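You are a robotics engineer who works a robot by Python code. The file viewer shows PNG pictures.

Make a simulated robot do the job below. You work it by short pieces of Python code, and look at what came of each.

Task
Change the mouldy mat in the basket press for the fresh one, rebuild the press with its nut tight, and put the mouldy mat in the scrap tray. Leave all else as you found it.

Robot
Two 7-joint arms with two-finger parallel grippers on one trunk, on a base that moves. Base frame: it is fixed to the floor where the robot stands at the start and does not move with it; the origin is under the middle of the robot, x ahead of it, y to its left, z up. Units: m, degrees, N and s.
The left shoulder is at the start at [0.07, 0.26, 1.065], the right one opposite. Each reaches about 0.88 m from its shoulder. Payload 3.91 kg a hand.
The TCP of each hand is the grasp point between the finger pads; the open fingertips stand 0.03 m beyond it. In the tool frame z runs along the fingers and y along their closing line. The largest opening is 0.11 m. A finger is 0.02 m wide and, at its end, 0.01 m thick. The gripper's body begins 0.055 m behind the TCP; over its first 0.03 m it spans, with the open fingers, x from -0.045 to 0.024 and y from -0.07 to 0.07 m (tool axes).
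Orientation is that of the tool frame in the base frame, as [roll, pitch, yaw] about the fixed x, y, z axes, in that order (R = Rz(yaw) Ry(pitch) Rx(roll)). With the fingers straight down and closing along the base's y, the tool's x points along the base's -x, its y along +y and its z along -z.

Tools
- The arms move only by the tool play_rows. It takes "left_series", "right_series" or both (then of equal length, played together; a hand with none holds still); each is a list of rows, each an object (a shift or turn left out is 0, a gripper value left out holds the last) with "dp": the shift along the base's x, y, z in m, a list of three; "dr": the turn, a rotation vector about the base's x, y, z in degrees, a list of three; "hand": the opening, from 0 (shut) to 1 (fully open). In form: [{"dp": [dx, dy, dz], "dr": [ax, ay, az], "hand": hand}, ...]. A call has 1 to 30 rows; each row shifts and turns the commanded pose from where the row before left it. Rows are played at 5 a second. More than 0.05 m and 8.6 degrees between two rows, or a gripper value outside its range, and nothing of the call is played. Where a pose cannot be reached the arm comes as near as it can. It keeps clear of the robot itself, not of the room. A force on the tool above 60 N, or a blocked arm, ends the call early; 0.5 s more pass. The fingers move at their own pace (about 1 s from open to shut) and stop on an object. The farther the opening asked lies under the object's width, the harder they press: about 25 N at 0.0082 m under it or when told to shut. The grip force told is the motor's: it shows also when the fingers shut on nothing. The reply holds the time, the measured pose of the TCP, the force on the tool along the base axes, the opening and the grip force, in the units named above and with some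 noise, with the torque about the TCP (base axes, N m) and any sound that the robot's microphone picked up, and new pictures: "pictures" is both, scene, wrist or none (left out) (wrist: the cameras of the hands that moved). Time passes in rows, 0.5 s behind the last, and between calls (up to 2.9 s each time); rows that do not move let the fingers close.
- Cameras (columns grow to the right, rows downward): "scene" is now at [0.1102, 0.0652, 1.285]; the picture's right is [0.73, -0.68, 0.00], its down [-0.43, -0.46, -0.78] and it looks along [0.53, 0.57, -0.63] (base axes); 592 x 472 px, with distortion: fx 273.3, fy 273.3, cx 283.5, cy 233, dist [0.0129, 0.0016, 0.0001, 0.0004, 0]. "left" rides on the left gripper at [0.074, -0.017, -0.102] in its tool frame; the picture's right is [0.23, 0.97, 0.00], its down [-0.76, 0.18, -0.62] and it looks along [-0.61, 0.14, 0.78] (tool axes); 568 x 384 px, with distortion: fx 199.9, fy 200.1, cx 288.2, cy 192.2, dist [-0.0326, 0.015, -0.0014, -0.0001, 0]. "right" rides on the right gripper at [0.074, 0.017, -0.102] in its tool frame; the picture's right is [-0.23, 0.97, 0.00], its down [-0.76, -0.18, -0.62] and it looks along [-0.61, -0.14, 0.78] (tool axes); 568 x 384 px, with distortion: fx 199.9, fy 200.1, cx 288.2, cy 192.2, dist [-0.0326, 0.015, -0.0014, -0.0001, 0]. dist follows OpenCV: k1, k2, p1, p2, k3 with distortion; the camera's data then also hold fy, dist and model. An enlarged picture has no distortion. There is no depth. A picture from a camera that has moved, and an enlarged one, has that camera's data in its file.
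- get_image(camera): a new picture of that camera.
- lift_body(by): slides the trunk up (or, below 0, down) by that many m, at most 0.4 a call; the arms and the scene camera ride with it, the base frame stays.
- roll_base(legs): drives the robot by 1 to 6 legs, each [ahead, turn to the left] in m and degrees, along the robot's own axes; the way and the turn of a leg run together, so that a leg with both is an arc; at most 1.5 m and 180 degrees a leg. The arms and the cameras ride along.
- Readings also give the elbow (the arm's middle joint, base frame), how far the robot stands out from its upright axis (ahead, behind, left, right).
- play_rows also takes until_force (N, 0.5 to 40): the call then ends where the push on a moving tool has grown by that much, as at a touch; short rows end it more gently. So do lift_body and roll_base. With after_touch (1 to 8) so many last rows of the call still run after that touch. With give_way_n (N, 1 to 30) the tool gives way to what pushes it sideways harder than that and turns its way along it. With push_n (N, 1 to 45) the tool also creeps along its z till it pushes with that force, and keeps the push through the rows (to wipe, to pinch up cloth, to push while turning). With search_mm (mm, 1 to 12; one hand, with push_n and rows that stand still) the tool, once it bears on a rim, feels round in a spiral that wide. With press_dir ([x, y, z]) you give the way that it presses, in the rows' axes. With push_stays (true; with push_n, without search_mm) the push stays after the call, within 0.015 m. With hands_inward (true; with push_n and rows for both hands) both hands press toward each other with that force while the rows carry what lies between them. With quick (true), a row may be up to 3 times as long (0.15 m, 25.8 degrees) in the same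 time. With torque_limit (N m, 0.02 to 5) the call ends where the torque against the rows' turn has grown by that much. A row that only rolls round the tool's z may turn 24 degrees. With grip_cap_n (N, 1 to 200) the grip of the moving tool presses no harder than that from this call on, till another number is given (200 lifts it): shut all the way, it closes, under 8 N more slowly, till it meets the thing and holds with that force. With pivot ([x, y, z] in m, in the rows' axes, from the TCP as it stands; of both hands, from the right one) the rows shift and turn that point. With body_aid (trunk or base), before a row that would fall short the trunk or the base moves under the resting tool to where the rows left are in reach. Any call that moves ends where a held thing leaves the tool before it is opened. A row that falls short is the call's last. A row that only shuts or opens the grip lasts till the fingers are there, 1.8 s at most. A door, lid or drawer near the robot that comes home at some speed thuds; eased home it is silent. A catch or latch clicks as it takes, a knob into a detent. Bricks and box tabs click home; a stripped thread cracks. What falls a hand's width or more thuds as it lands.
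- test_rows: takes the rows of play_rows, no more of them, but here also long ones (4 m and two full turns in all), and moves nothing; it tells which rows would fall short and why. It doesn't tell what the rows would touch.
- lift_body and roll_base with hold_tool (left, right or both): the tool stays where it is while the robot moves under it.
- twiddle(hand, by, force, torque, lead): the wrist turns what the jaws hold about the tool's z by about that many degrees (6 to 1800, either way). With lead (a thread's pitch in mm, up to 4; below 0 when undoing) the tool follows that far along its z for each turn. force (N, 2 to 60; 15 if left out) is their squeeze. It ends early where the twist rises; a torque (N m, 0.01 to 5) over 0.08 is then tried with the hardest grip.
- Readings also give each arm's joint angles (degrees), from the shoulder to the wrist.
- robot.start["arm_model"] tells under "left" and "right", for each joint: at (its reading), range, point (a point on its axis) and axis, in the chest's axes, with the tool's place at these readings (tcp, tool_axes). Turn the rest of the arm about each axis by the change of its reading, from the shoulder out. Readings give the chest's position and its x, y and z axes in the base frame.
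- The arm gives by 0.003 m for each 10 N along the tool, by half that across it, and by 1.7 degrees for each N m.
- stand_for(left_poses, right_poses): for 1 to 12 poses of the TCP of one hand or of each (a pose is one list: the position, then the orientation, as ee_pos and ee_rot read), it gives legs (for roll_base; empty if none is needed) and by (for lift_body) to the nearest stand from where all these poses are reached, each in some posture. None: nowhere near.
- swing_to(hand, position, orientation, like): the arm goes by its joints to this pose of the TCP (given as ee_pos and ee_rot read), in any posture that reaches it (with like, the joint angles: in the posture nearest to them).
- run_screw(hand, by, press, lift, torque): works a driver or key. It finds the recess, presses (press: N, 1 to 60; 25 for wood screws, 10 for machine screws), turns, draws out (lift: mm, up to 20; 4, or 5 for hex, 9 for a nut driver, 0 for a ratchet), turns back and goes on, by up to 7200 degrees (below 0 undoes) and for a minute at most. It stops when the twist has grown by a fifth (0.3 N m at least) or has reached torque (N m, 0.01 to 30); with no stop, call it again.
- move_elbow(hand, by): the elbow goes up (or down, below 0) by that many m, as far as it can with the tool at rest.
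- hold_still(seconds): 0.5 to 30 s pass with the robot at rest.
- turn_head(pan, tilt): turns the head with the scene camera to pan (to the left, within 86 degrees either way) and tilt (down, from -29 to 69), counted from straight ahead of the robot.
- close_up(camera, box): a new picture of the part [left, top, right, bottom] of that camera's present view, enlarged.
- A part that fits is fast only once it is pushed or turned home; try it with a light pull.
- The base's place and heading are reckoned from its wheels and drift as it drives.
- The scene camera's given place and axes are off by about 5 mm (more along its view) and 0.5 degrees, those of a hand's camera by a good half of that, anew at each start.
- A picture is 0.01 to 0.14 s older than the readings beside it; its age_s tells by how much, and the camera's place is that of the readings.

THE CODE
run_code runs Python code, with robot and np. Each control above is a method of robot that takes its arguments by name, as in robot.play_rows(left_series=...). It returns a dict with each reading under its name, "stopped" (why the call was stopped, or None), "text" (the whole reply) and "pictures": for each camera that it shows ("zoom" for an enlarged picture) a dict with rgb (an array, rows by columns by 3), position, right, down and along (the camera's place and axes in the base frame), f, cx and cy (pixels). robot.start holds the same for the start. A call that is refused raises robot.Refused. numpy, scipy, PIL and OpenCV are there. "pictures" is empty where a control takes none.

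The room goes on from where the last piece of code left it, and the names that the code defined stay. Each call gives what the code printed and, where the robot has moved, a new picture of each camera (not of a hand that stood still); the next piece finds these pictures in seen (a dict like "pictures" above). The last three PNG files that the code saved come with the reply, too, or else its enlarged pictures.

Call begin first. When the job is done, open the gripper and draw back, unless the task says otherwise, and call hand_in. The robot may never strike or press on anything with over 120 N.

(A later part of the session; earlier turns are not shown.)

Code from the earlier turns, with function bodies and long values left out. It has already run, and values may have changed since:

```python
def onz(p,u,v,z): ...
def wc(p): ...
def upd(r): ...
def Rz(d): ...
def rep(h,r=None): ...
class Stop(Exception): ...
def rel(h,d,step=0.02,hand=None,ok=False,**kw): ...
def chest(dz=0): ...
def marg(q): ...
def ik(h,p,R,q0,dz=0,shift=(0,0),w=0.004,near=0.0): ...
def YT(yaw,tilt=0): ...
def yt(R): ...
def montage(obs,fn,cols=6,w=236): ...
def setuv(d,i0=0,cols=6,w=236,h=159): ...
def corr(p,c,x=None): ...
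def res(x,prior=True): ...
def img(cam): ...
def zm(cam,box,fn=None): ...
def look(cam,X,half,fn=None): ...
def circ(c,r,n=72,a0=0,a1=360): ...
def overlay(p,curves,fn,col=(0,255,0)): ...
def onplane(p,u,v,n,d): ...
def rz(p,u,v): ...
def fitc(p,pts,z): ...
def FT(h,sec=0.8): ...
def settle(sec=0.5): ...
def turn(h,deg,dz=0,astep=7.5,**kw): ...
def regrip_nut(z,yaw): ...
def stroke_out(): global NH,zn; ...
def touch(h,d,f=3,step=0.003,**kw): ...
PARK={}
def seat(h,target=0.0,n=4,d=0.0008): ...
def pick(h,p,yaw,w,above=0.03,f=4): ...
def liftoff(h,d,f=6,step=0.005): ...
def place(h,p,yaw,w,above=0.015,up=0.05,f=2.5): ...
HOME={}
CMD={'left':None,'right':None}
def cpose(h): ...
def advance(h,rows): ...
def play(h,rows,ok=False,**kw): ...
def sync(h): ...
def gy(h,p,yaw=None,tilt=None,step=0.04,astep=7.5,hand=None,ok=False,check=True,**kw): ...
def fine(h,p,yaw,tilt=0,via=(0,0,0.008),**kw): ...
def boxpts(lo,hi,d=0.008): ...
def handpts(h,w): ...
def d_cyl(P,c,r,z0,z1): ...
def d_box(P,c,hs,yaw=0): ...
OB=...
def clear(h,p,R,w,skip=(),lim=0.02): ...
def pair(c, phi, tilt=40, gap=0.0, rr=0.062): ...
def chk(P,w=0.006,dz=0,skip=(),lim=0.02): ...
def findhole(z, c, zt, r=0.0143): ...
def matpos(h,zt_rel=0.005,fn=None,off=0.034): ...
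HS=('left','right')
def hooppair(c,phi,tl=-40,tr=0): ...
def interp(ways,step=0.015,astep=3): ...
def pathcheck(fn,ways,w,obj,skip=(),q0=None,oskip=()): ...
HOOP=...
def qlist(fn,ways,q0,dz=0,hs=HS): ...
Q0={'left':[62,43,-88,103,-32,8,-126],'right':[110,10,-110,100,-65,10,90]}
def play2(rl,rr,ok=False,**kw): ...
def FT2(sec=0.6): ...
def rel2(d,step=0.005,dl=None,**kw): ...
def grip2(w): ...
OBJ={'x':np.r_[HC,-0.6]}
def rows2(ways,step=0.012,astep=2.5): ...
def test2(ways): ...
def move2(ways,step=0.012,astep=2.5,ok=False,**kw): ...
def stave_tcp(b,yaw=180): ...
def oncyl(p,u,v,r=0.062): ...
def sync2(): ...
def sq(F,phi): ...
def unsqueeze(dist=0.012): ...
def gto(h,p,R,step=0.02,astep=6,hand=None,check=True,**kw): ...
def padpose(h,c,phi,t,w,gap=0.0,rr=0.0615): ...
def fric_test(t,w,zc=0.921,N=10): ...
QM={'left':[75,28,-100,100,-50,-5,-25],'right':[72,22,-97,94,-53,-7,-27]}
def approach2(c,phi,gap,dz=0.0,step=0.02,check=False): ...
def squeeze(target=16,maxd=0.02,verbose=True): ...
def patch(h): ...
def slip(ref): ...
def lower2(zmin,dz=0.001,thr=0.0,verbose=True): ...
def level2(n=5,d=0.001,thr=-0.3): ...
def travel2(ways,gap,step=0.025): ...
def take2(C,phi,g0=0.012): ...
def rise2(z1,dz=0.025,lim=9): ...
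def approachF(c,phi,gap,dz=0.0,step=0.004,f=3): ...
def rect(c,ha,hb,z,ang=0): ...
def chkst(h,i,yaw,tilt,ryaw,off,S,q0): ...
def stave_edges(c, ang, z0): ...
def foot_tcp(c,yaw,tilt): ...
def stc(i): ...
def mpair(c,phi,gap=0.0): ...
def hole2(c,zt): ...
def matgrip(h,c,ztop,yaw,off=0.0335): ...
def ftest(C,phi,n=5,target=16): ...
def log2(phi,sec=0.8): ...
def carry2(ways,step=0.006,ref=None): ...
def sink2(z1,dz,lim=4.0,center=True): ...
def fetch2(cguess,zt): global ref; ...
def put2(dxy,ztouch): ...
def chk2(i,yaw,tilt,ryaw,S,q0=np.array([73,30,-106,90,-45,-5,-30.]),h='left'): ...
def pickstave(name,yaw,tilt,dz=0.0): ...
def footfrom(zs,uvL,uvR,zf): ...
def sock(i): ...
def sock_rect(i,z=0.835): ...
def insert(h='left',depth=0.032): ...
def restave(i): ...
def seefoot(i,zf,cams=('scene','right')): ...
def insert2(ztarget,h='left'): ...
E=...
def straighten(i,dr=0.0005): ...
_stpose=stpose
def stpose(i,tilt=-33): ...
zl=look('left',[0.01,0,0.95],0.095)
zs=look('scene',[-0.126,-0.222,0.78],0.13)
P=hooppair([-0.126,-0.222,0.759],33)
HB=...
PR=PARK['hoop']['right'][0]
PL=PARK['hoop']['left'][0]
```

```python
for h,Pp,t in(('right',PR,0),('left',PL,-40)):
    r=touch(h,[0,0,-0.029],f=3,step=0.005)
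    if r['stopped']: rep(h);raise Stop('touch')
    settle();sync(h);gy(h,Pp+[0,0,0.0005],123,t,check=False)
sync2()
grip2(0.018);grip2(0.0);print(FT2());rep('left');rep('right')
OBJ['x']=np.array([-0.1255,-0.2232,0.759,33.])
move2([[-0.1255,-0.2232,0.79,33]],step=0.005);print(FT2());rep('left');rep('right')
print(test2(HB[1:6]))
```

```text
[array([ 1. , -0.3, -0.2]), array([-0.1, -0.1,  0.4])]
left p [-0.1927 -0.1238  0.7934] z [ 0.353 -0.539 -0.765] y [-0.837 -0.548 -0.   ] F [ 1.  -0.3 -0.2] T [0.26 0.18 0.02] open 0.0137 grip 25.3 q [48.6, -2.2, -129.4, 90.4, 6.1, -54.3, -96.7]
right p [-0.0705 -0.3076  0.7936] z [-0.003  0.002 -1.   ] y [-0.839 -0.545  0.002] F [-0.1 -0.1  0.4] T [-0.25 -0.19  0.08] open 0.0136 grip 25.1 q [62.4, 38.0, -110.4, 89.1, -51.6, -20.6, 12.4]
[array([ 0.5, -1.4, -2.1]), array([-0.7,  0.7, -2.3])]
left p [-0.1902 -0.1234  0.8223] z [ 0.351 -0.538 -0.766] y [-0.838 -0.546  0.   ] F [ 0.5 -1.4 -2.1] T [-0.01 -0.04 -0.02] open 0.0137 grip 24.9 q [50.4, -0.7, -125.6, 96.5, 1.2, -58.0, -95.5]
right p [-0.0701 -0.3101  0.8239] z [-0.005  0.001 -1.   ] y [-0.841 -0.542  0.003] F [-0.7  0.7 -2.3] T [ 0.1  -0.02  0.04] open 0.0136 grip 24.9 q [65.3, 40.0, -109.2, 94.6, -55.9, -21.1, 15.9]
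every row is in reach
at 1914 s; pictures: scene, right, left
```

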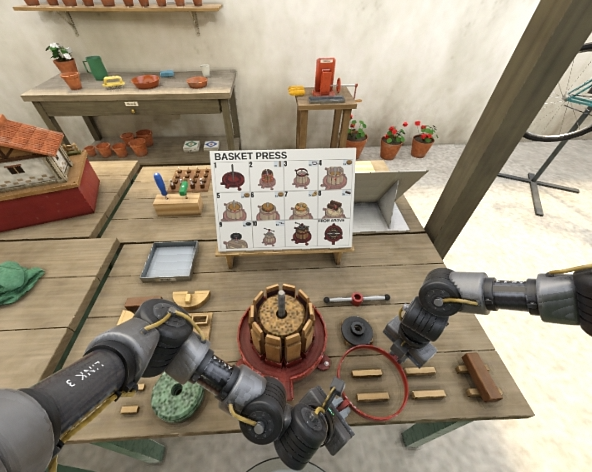

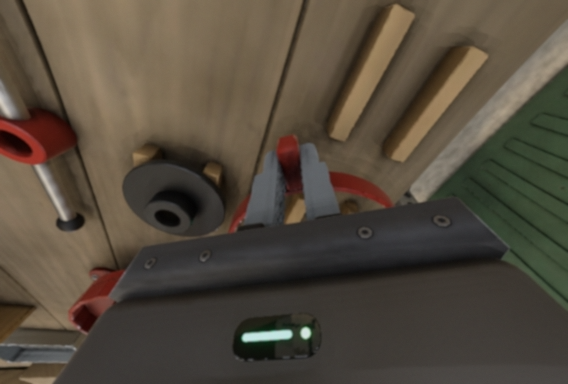

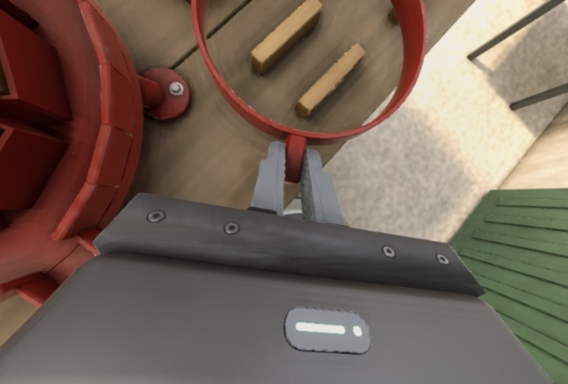

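```python
for w in HB[1:6]:
    move2([w],step=0.012);print(w,FT2(.5))
move2([[0,0,0.96,0]],step=0.01);print(FT2())
zs=look('scene',[0,0,0.96],0.11);overlay(zs,[circ([0,0,0.982],0.0865),circ([0,0,0.982],0.0825),circ([0,0,0.96],0.0865)],'b.png')
zl=look('left',[0,0,0.96],0.11);overlay(zl,[circ([0,0,0.982],0.0865),circ([0,0,0.982],0.0825),circ([0,0,0.96],0.0825)],'a.png')
```

```text
[-0.126, -0.222, 0.85, 33] [array([-1.6, -0.6, -2.7]), array([ 1.1,  1.2, -1.8])]
[-0.125, -0.23, 0.93, 22] [array([-1.8,  0.1, -3.9]), array([ 1.4,  0.5, -0.5])]
[-0.1, -0.22, 1.01, 10] [array([-0.4, -0.6, -2.8]), array([ 0.8,  1.1, -1. ])]
[-0.04, -0.14, 1.048, 0] [array([-1.3,  3.6, -2.4]), array([ 0.8, -4.1, -3.2])]
[0, 0, 1.048, 0] [array([-0.3, -2. , -2.2]), array([-0.2,  1.5, -2.2])]
[array([-0.1, -1.3, -1.2]), array([ 0.4,  1.2, -3.1])]
at 1931 s; pictures: scene, right, left, b.png, a.png
```

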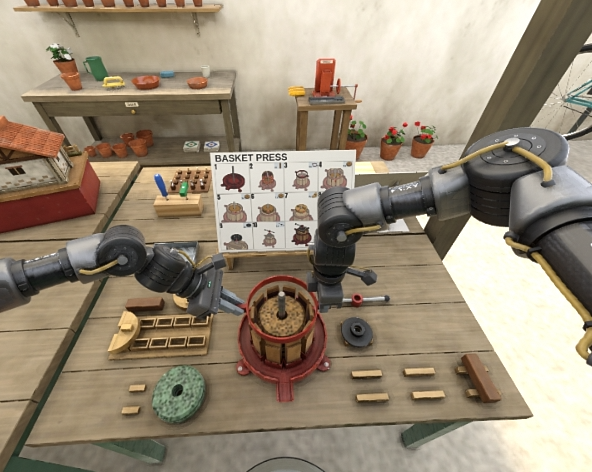

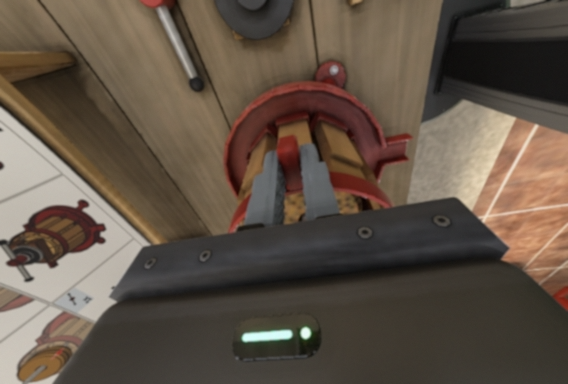

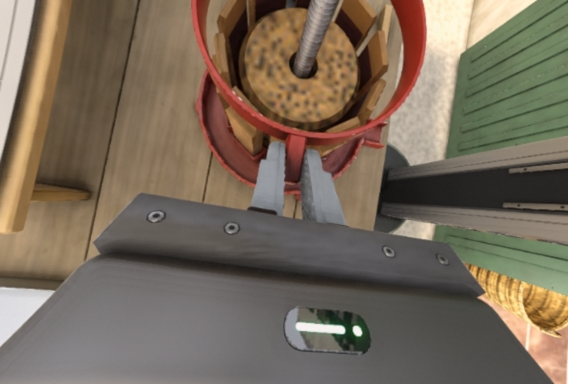

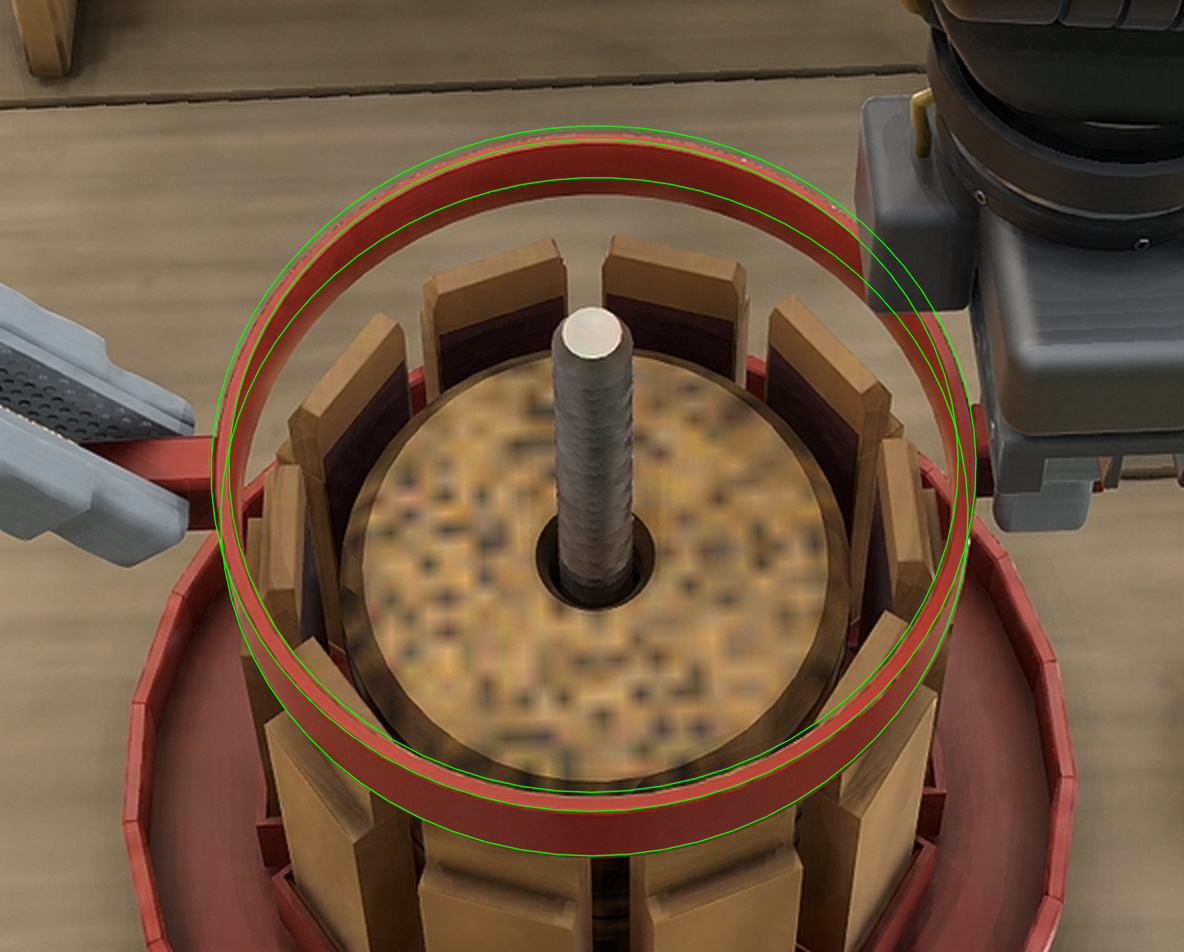

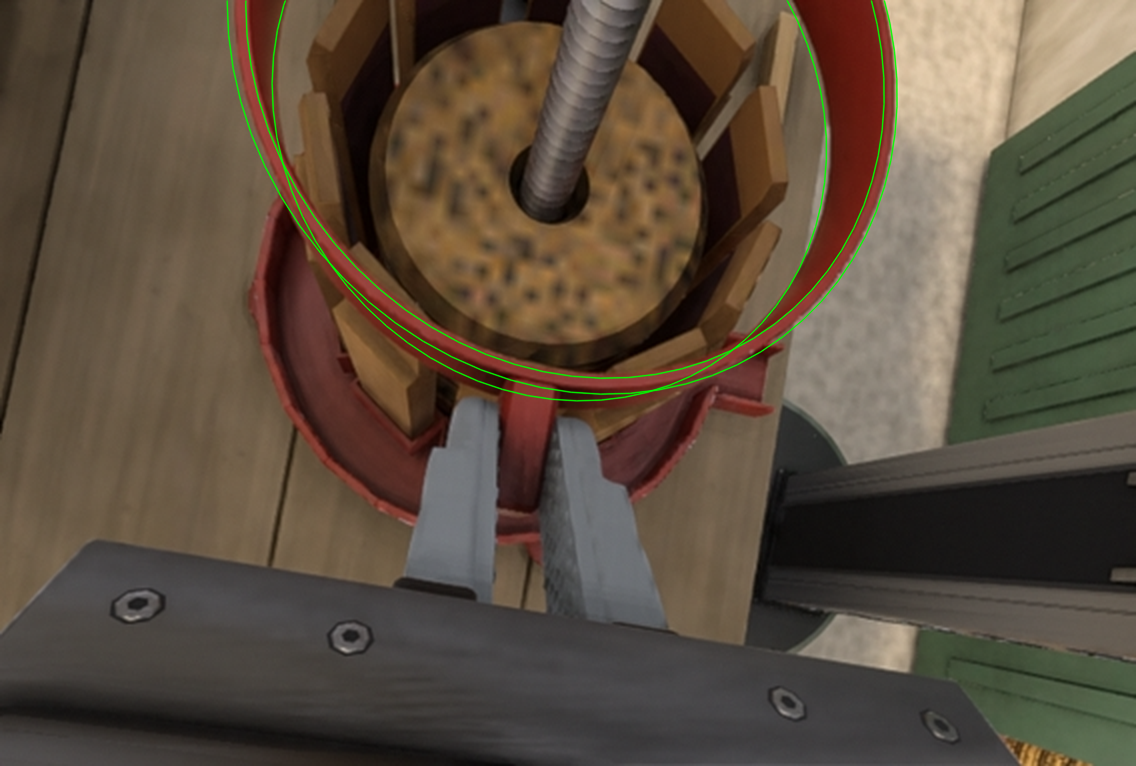

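```python
move2([[0.0005,0,0.953,0]],step=0.004)
for zz in (0.949,0.945,0.941,0.936,0.931,0.927):
    move2([[0.0005,0,zz,0]],step=0.002);F=FT2(.5);S=F[0]+F[1];print(zz,F,S.round(1))
    if S[2]>0.5: raise Stop('bears early')
lower2(0.915)
level2()
zs=look('scene',[0,0,0.93],0.11);overlay(zs,[circ([0,0,0.943],0.0865),circ([0,0,0.921],0.0865)],'b.png')
```

```text
0.949 [array([ 0.3, -2.5, -1.3]), array([ 0.1,  1.8, -3.2])] [ 0.4 -0.7 -4.5]
0.945 [array([ 0.5, -1.6, -2. ]), array([ 1.5,  2.6, -2.3])] [ 2.   1.  -4.3]
0.941 [array([ 0.5, -0.9, -1.1]), array([ 0. ,  1.3, -2.6])] [ 0.5  0.4 -3.7]
0.936 [array([-0.2,  0.4, -2. ]), array([ 0.4, -1.4, -1.9])] [ 0.2 -1.  -3.9]
0.931 [array([-1. , -2.2, -1.9]), array([ 0.8,  2.7, -4. ])] [-0.2  0.5 -5.9]
0.927 [array([-0.8, -0.6, -2.1]), array([ 0.6, -0.4, -1.8])] [-0.2 -1.  -3.9]
[(0.927, -3.7), (0.926, -4.4), (0.925, -5.0), (0.924, -4.6), (0.923, -4.1), (0.922, -4.5), (0.921, -0.9), (0.92, 3.5)] [array([-0. , -0.4,  3.1]), array([ 1.8, -0.4,  0.4])]
level 0 [array([-1.4,  0.5,  3. ]), array([ 1. , -0.3, -0.3])]
at 1948 s; pictures: scene, right, left, b.png
```

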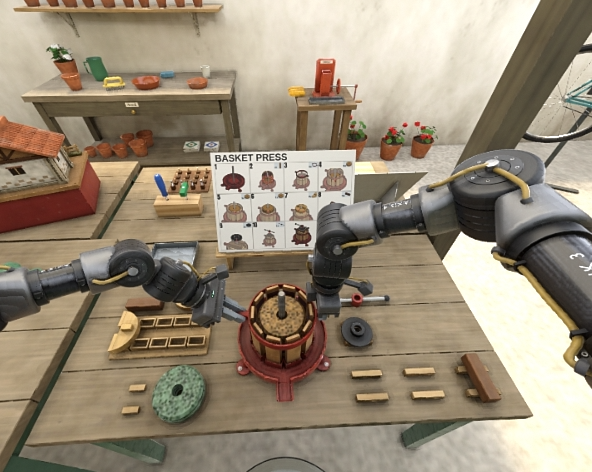

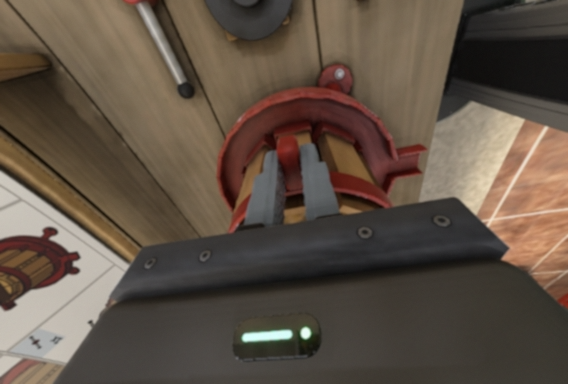

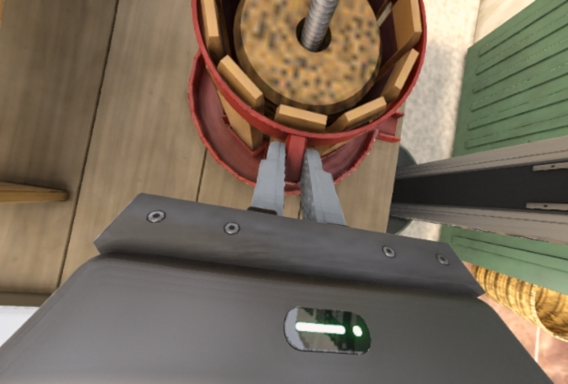

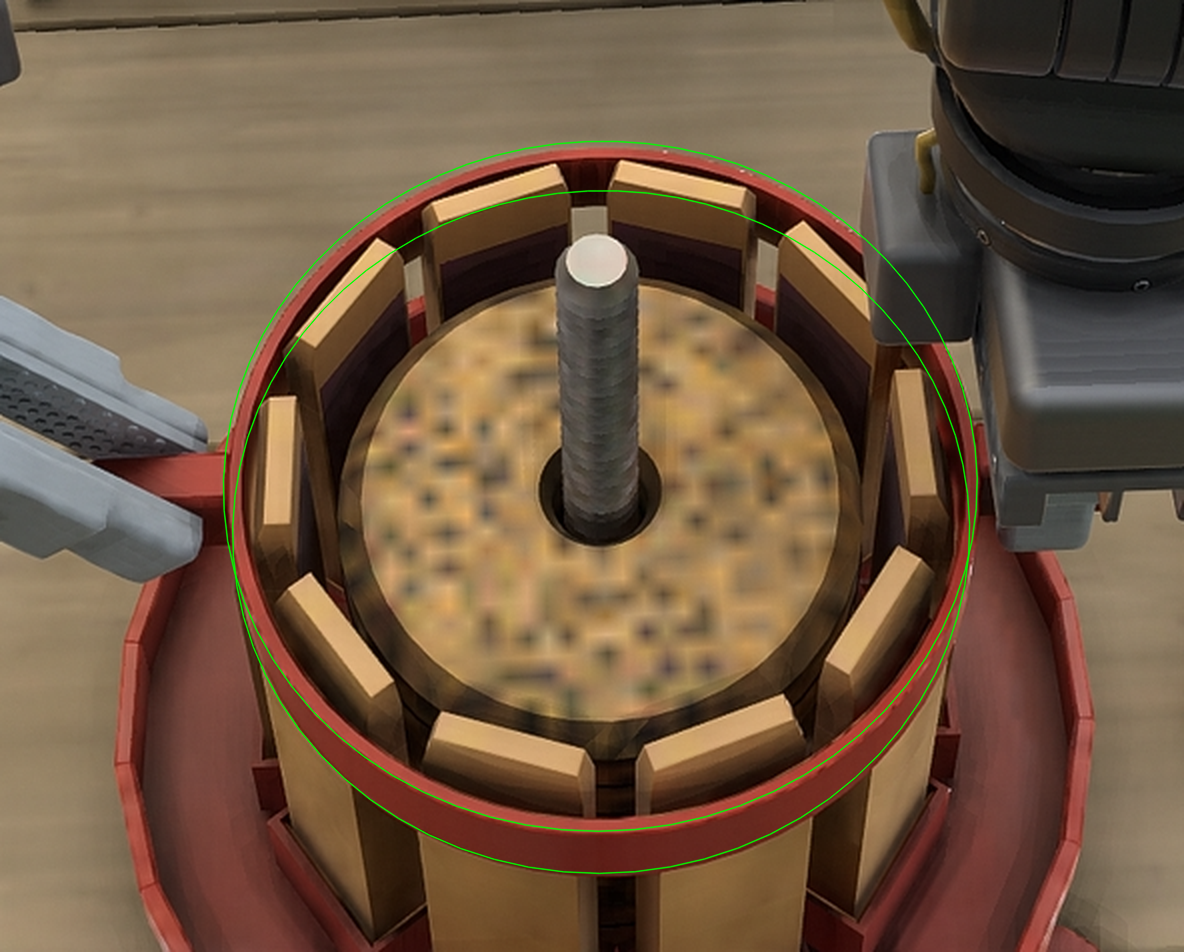

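```python
grip2(0.03);print(FT2())
rel2(np.array([0,-0.015,0.03]),dl=np.array([0,0.015,0.03]),step=0.008)
rel2(np.array([0,-0.16,0.08]),dl=np.array([0,0.12,0.06]),step=0.025)
gy('right',[-0.08,-0.36,1.06],160,0,step=0.03)
zs=look('scene',[0,0,0.93],0.11);overlay(zs,[circ([0,0,0.943],0.0865),circ([0,0,0.921],0.0865)],'b.png')
zz=zm('scene',[205,145,360,268],'a.png')
for k in ('plateL','plateR','blockF','blockB','washer','nut'):
    print(k,'HOME',HOME[k][0].round(4) if k in HOME else None,np.round(yt(HOME[k][1]),1) if k in HOME else None,'PARK',PARK[k][0].round(4),np.round(yt(PARK[k][1]),1))
```

```text
[array([-0.7,  0.2, -0.3]), array([ 0.1, -0.8,  0.1])]
plateL HOME [-0.0008  0.0354  0.9888] [89.5  0.6] PARK [0.1446 0.2985 0.8186] [180.  -0.]
plateR HOME [ 0.0033 -0.0362  0.9861] [89.8 -0.3] PARK [0.0414 0.4509 0.8436] [89.9 -0.1]
blockF HOME [-0.0272 -0.0292  1.0038] [269.8  -0.2] PARK [-0.1567 -0.5115  0.8301] [180.1  -0.3]
blockB HOME [0.0287 0.0262 1.0023] [89.7  0.3] PARK [0.1403 0.4707 0.8107] [90.1  0.3]
washer HOME [-0.0005  0.0005  1.0233] [269.7   0.3] PARK [ 0.0139 -0.2242  0.8186] [270.3  -0.1]
nut HOME None None PARK [ 0.1241 -0.2492  0.7899] [270.4   0.1]
at 1956 s; pictures: scene, right, left, b.png, a.png
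```

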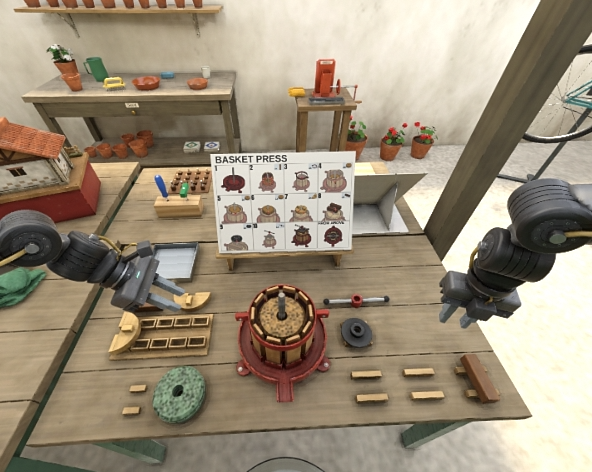

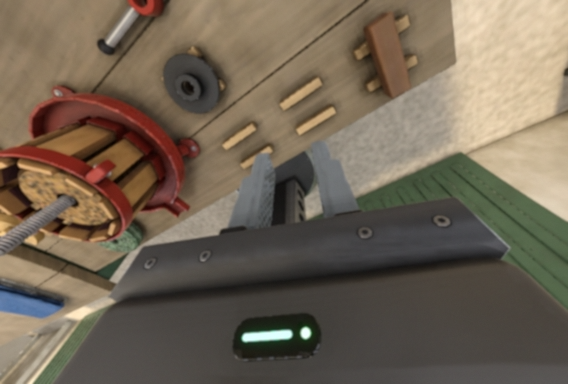

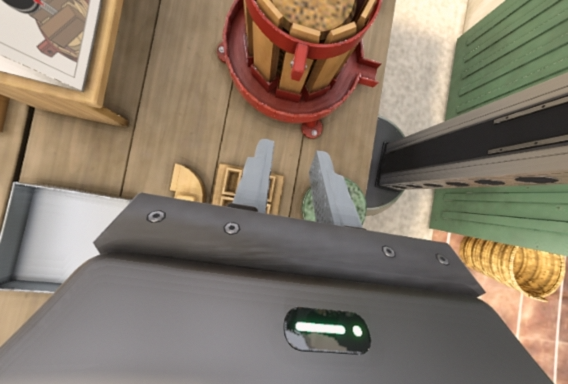

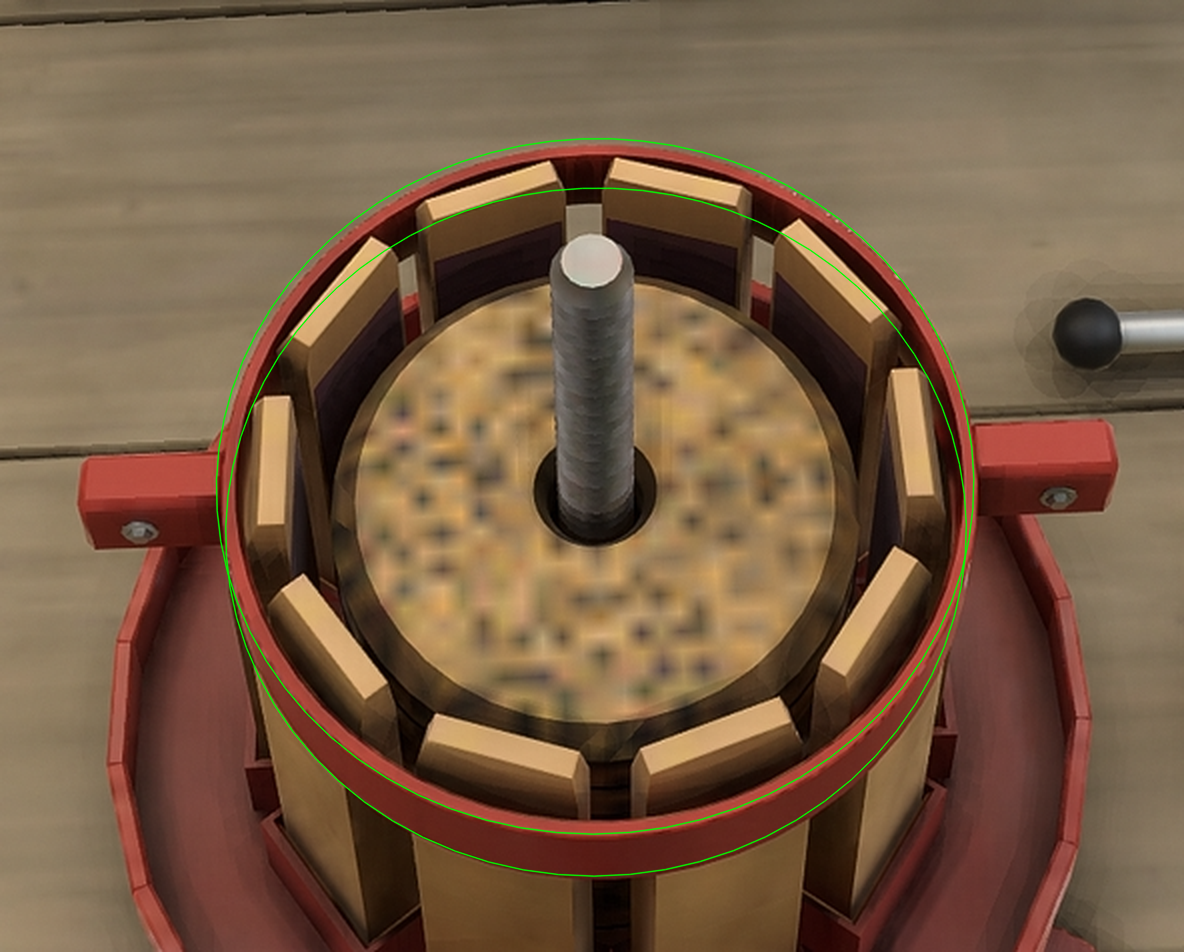

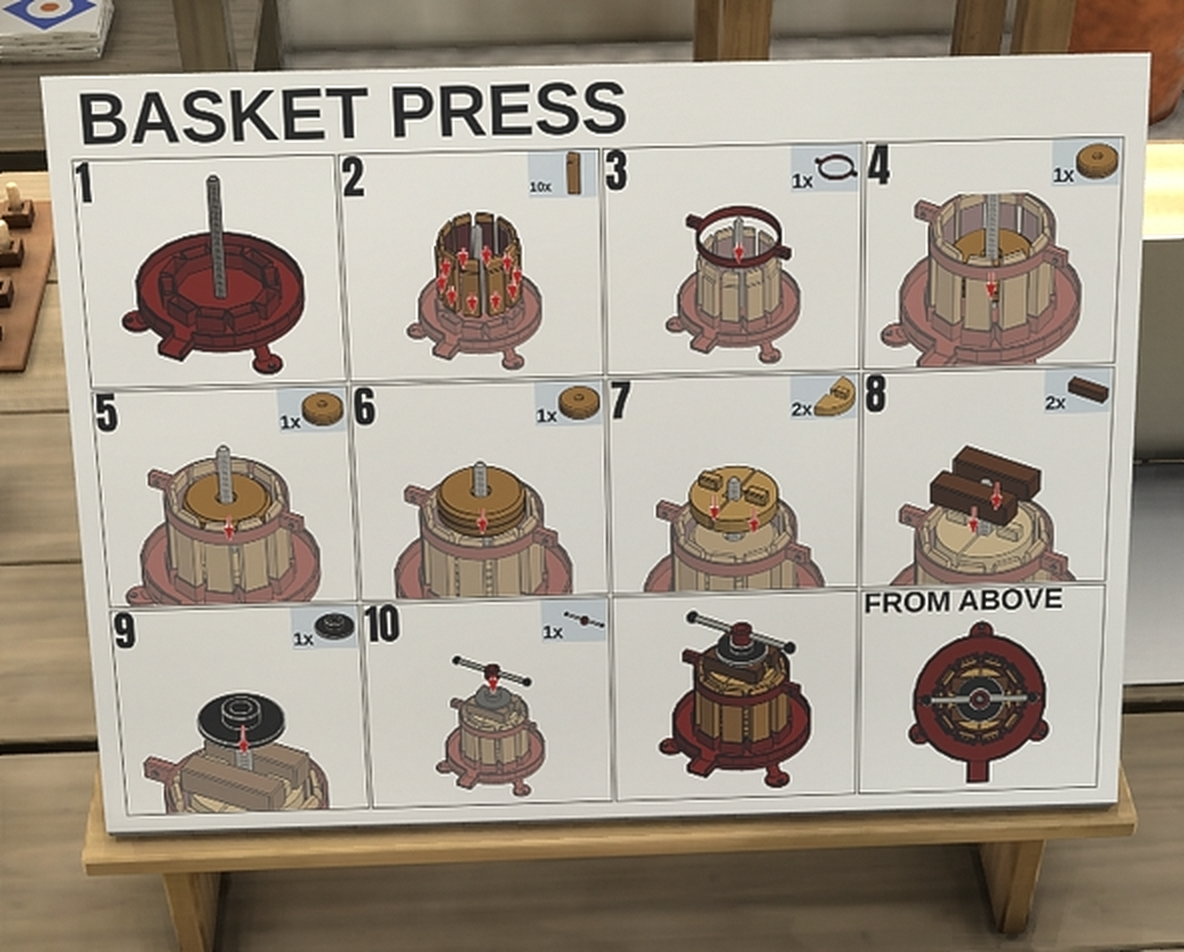

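```python
OB['hoop']=lambda P:np.minimum(d_cyl(P,[0,0],0.0865,0.921,0.943),d_box(P,np.array([0,0,0.932]),np.array([0.008,0.12,0.011])))
HOME['nut']=(np.array([0,0,1.0415]),YT(270))
for dz in(0,-0.06,-0.12):
    o=[]
    for k,h in (('plateR','left'),('plateL','left'),('blockB','left'),('blockF','right'),('washer','right'),('nut','right')):
        q=np.array(QM[h],float);m=[]
        for p,R in (HOME[k],(np.r_[HOME[k][0][:2],1.10],HOME[k][1]),(PARK[k][0]+[0,0,0.1],PARK[k][1]),PARK[k]):
            q,e=ik(h,p,R,q,dz);m.append(round(marg(q)) if e<1e-3 else -1)
        o.append((k,m))
    print(dz,o)
zs=look('scene',[0.09,0.39,0.80],0.13,'a.png')
```

```text
0 [('plateR', [16, 17, 24, 21]), ('plateL', [21, 22, 21, 22]), ('blockB', [20, 21, 16, -1]), ('blockF', [21, 22, 23, 33]), ('washer', [18, 18, 22, 27]), ('nut', [18, 19, 26, 4])]
-0.06 [('plateR', [16, 17, 19, 24]), ('plateL', [21, 23, 19, 22]), ('blockB', [21, 22, 17, 16]), ('blockF', [22, 23, 16, 27]), ('washer', [18, 19, 21, 24]), ('nut', [19, 19, 23, 27])]
-0.12 [('plateR', [17, 17, 16, 22]), ('plateL', [22, 23, 18, 20]), ('blockB', [22, 22, 18, 16]), ('blockF', [23, 24, 8, 21]), ('washer', [19, 19, 20, 22]), ('nut', [19, 20, 21, 25])]
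at 1956 s; pictures: a.png
```

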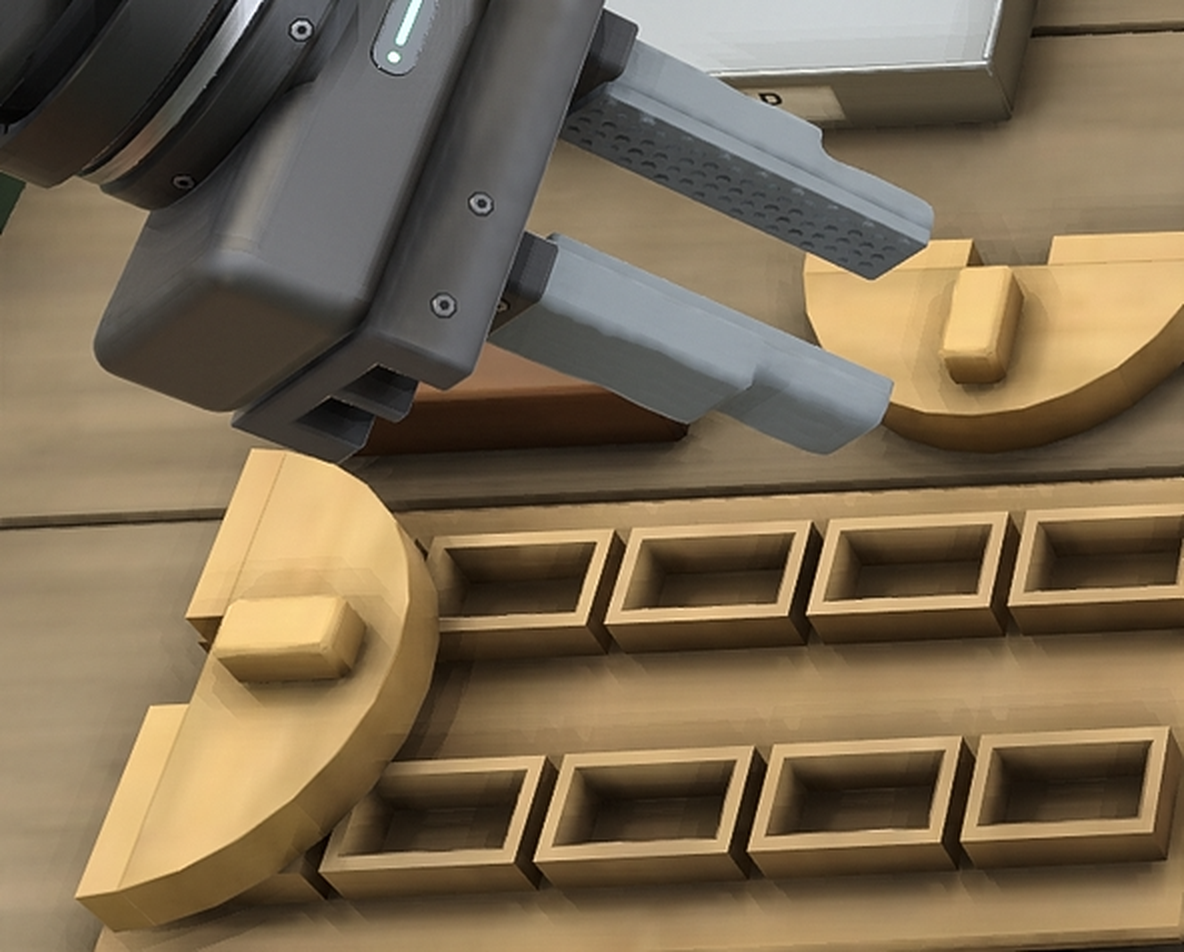

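```python
for uv in((806,240),(972,240),(1053,236),(972,265),(1050,263),(980,413)): print(onz(zs,*uv,0.780).round(4))
for uv in((254,450),(187,615),(150,706),(78,895),(190,704),(436,585)): print('R',onz(zs,*uv,0.805).round(4))
upd(robot.lift_body(by=-0.07));CMD['left']=CMD['right']=None;sync2();print(chest(0)[0])
p=PARK['plateR'][0]
gy('left',[0.03,0.35,0.99],90,0,step=0.03,hand=0.035)
fine('left',p+[0,0,0.04],90,0)
zl=look('left',[p[0],p[1]-0.01,0.81],0.06,'a.png')
```

```text
[0.1779 0.3595 0.78  ]
[0.1756 0.31   0.78  ]
[0.1758 0.2861 0.78  ]
[0.1669 0.3083 0.78  ]
[0.1665 0.2853 0.78  ]
[0.1178 0.2963 0.78  ]
R [0.1013 0.4838 0.805 ]
R [0.0537 0.4842 0.805 ]
R [0.029  0.4844 0.805 ]
R [-0.0191  0.4835  0.805 ]
R [0.0291 0.4742 0.805 ]
R [0.0591 0.4213 0.805 ]
[-0.4858  0.0128  1.2978]
at 1965 s; pictures: scene, right, left, a.png
```

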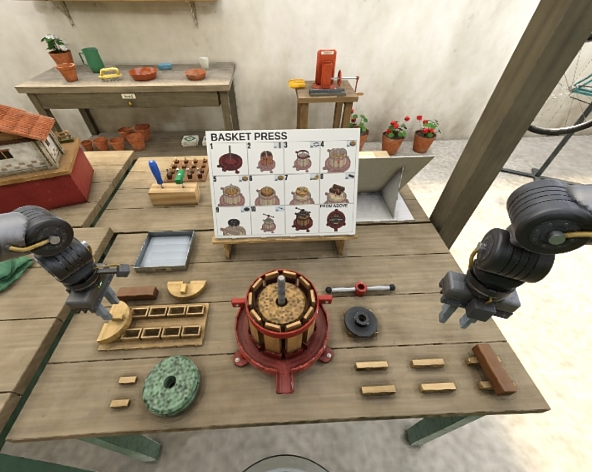

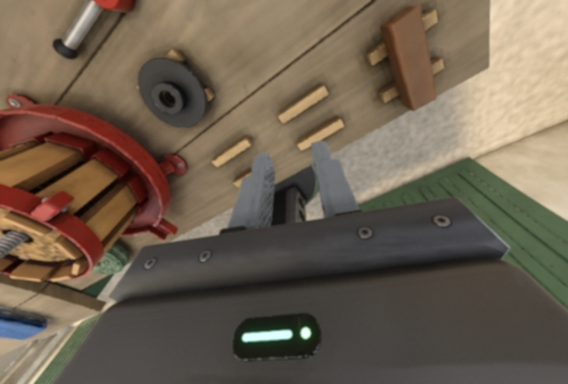

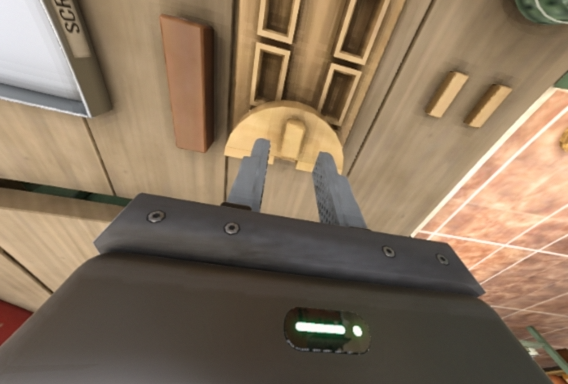

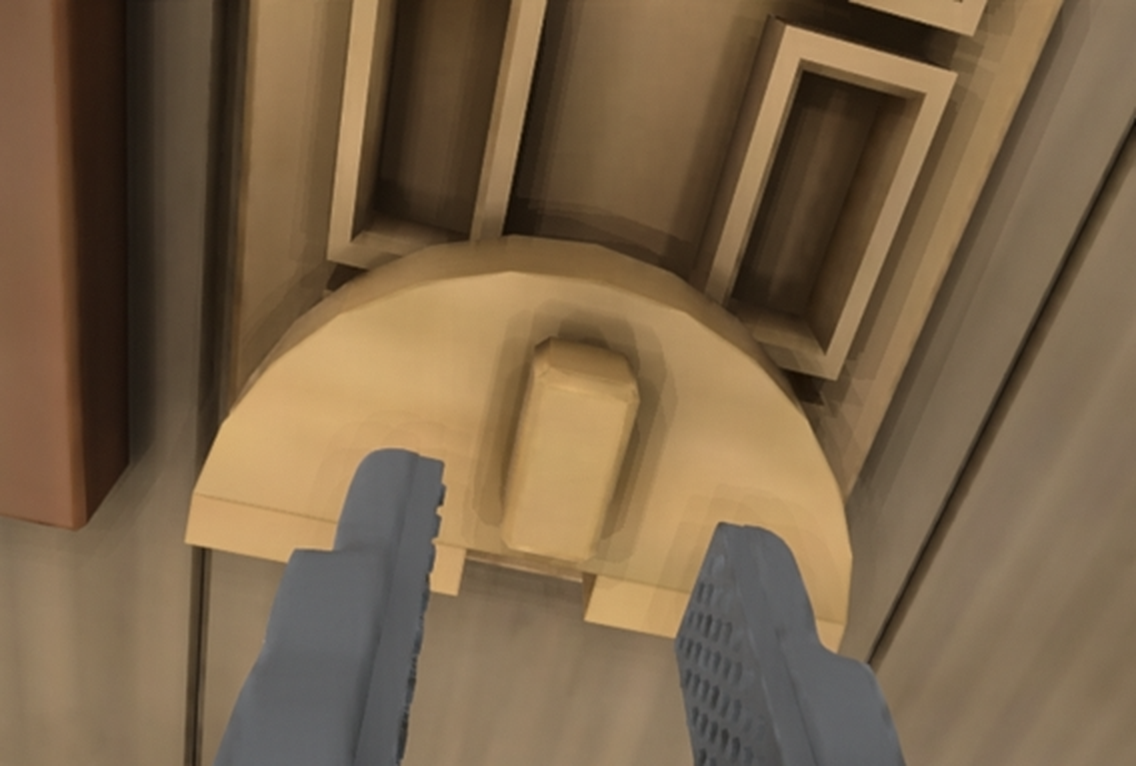

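```python
def plate_edges(s,z):
    R=0.0615;a=np.degrees(np.arcsin(0.0025/R))
    arc=circ([0,0,z],R,36,a,180-a)
    E=np.vstack([arc,[[-0.012,0.0025,z],[-0.012,0.012,z],[0.012,0.012,z],[0.012,0.0025,z]],arc[:1]])
    return E*[1,s,1]
pick('left',p,90,0.035)
liftoff('left',0.03)
gy('left',[0.04,0.40,0.95],90,0,step=0.025)
gy('left',[0.02,0.20,1.105],90,0,step=0.025)
gy('left',[0.0,-0.039,1.105],90,0,step=0.02)
fine('left',[0.0,-0.0375,1.02],90,0);settle()
zs=look('scene',[0,-0.02,0.97],0.08);overlay(zs,[plate_edges(-1,0.951+0.034)],'b.png')
zl=look('left',[0,-0.04,0.97],0.06);overlay(zl,[plate_edges(-1,0.951+0.034)],'a.png')
```

```text
picked [0.0415 0.4505 0.8436] open 0.015 [-0.7  0.8 -0.9] [-0.03 -0.01 -0.01]
lifted [ 0.4  0.3 -0.7] [-0.   -0.01  0.01] 0.015
at 1985 s; pictures: scene, left, b.png, a.png
```

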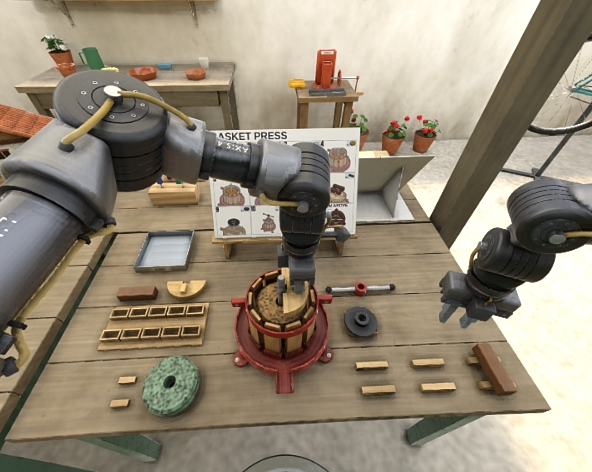

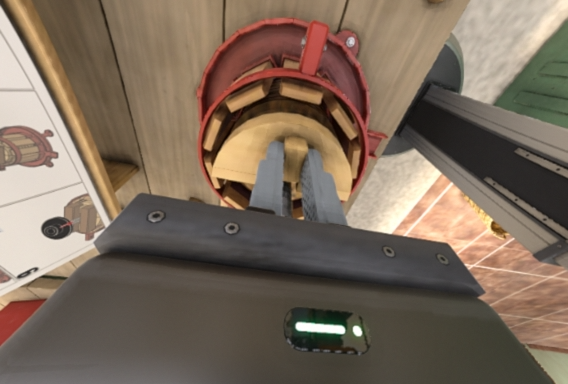

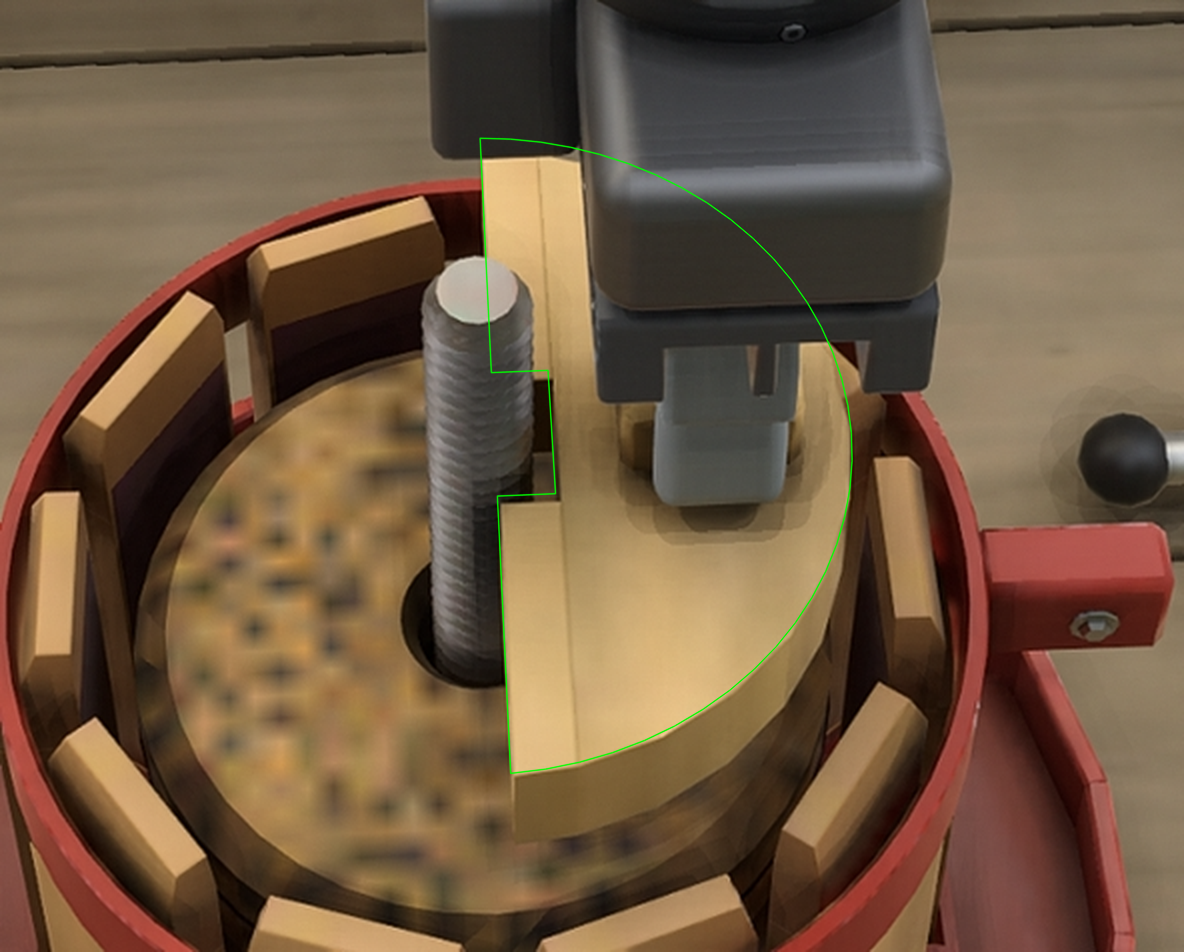

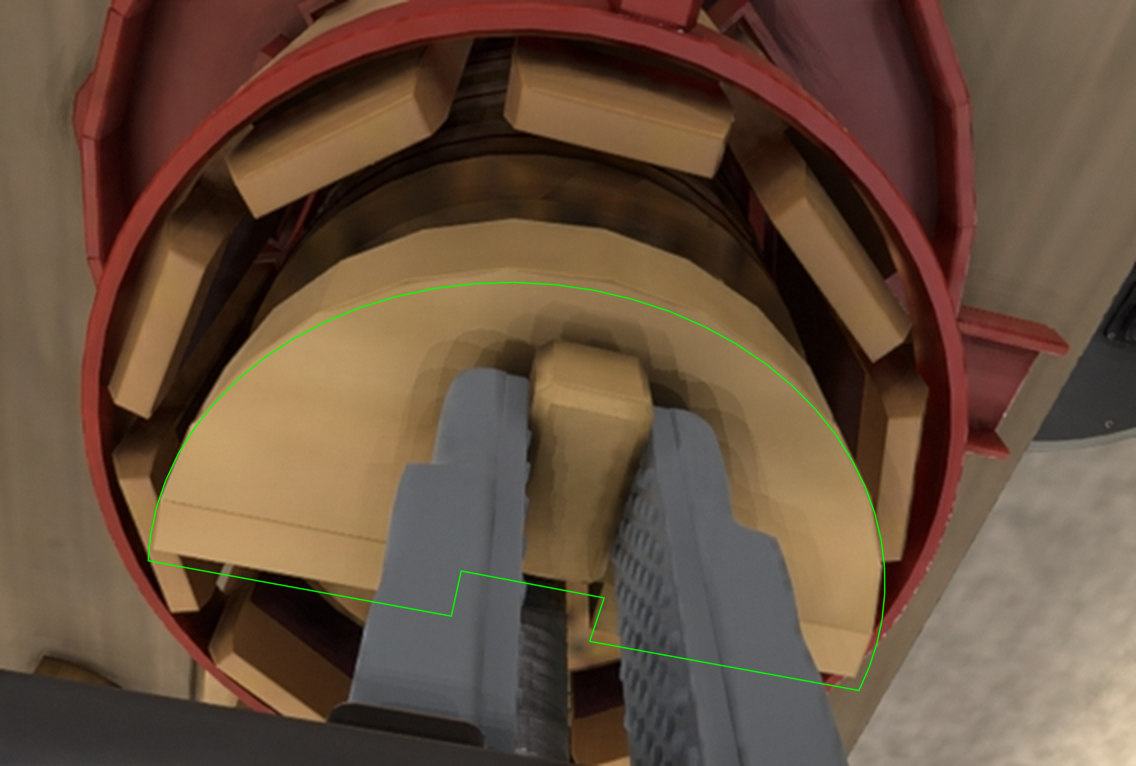

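```python
P=place('left',[0.0,-0.0366,0.9868],90,0.035,above=0.02,up=0.085)
gy('left',[0.03,0.15,1.08],110,0,step=0.03)
p=PARK['plateL'][0]
gy('left',p+[0,0,0.13],180,0,step=0.03)
zs=look('scene',[0,0,0.95],0.09);overlay(zs,[plate_edges(-1,0.950)],'b.png')
fine('left',p+[0,0,0.04],180,0)
zl=look('left',[p[0]+0.01,p[1],0.785],0.06);overlay(zl,[plate_edges(1,0.779)@Rz(90).T+[p[0]+0.0355,p[1],0]],'a.png')
```

```text
set [ 0.     -0.0367  0.9876] [0.3 1.  1.1]
at 2004 s; pictures: scene, left, b.png, a.png
```

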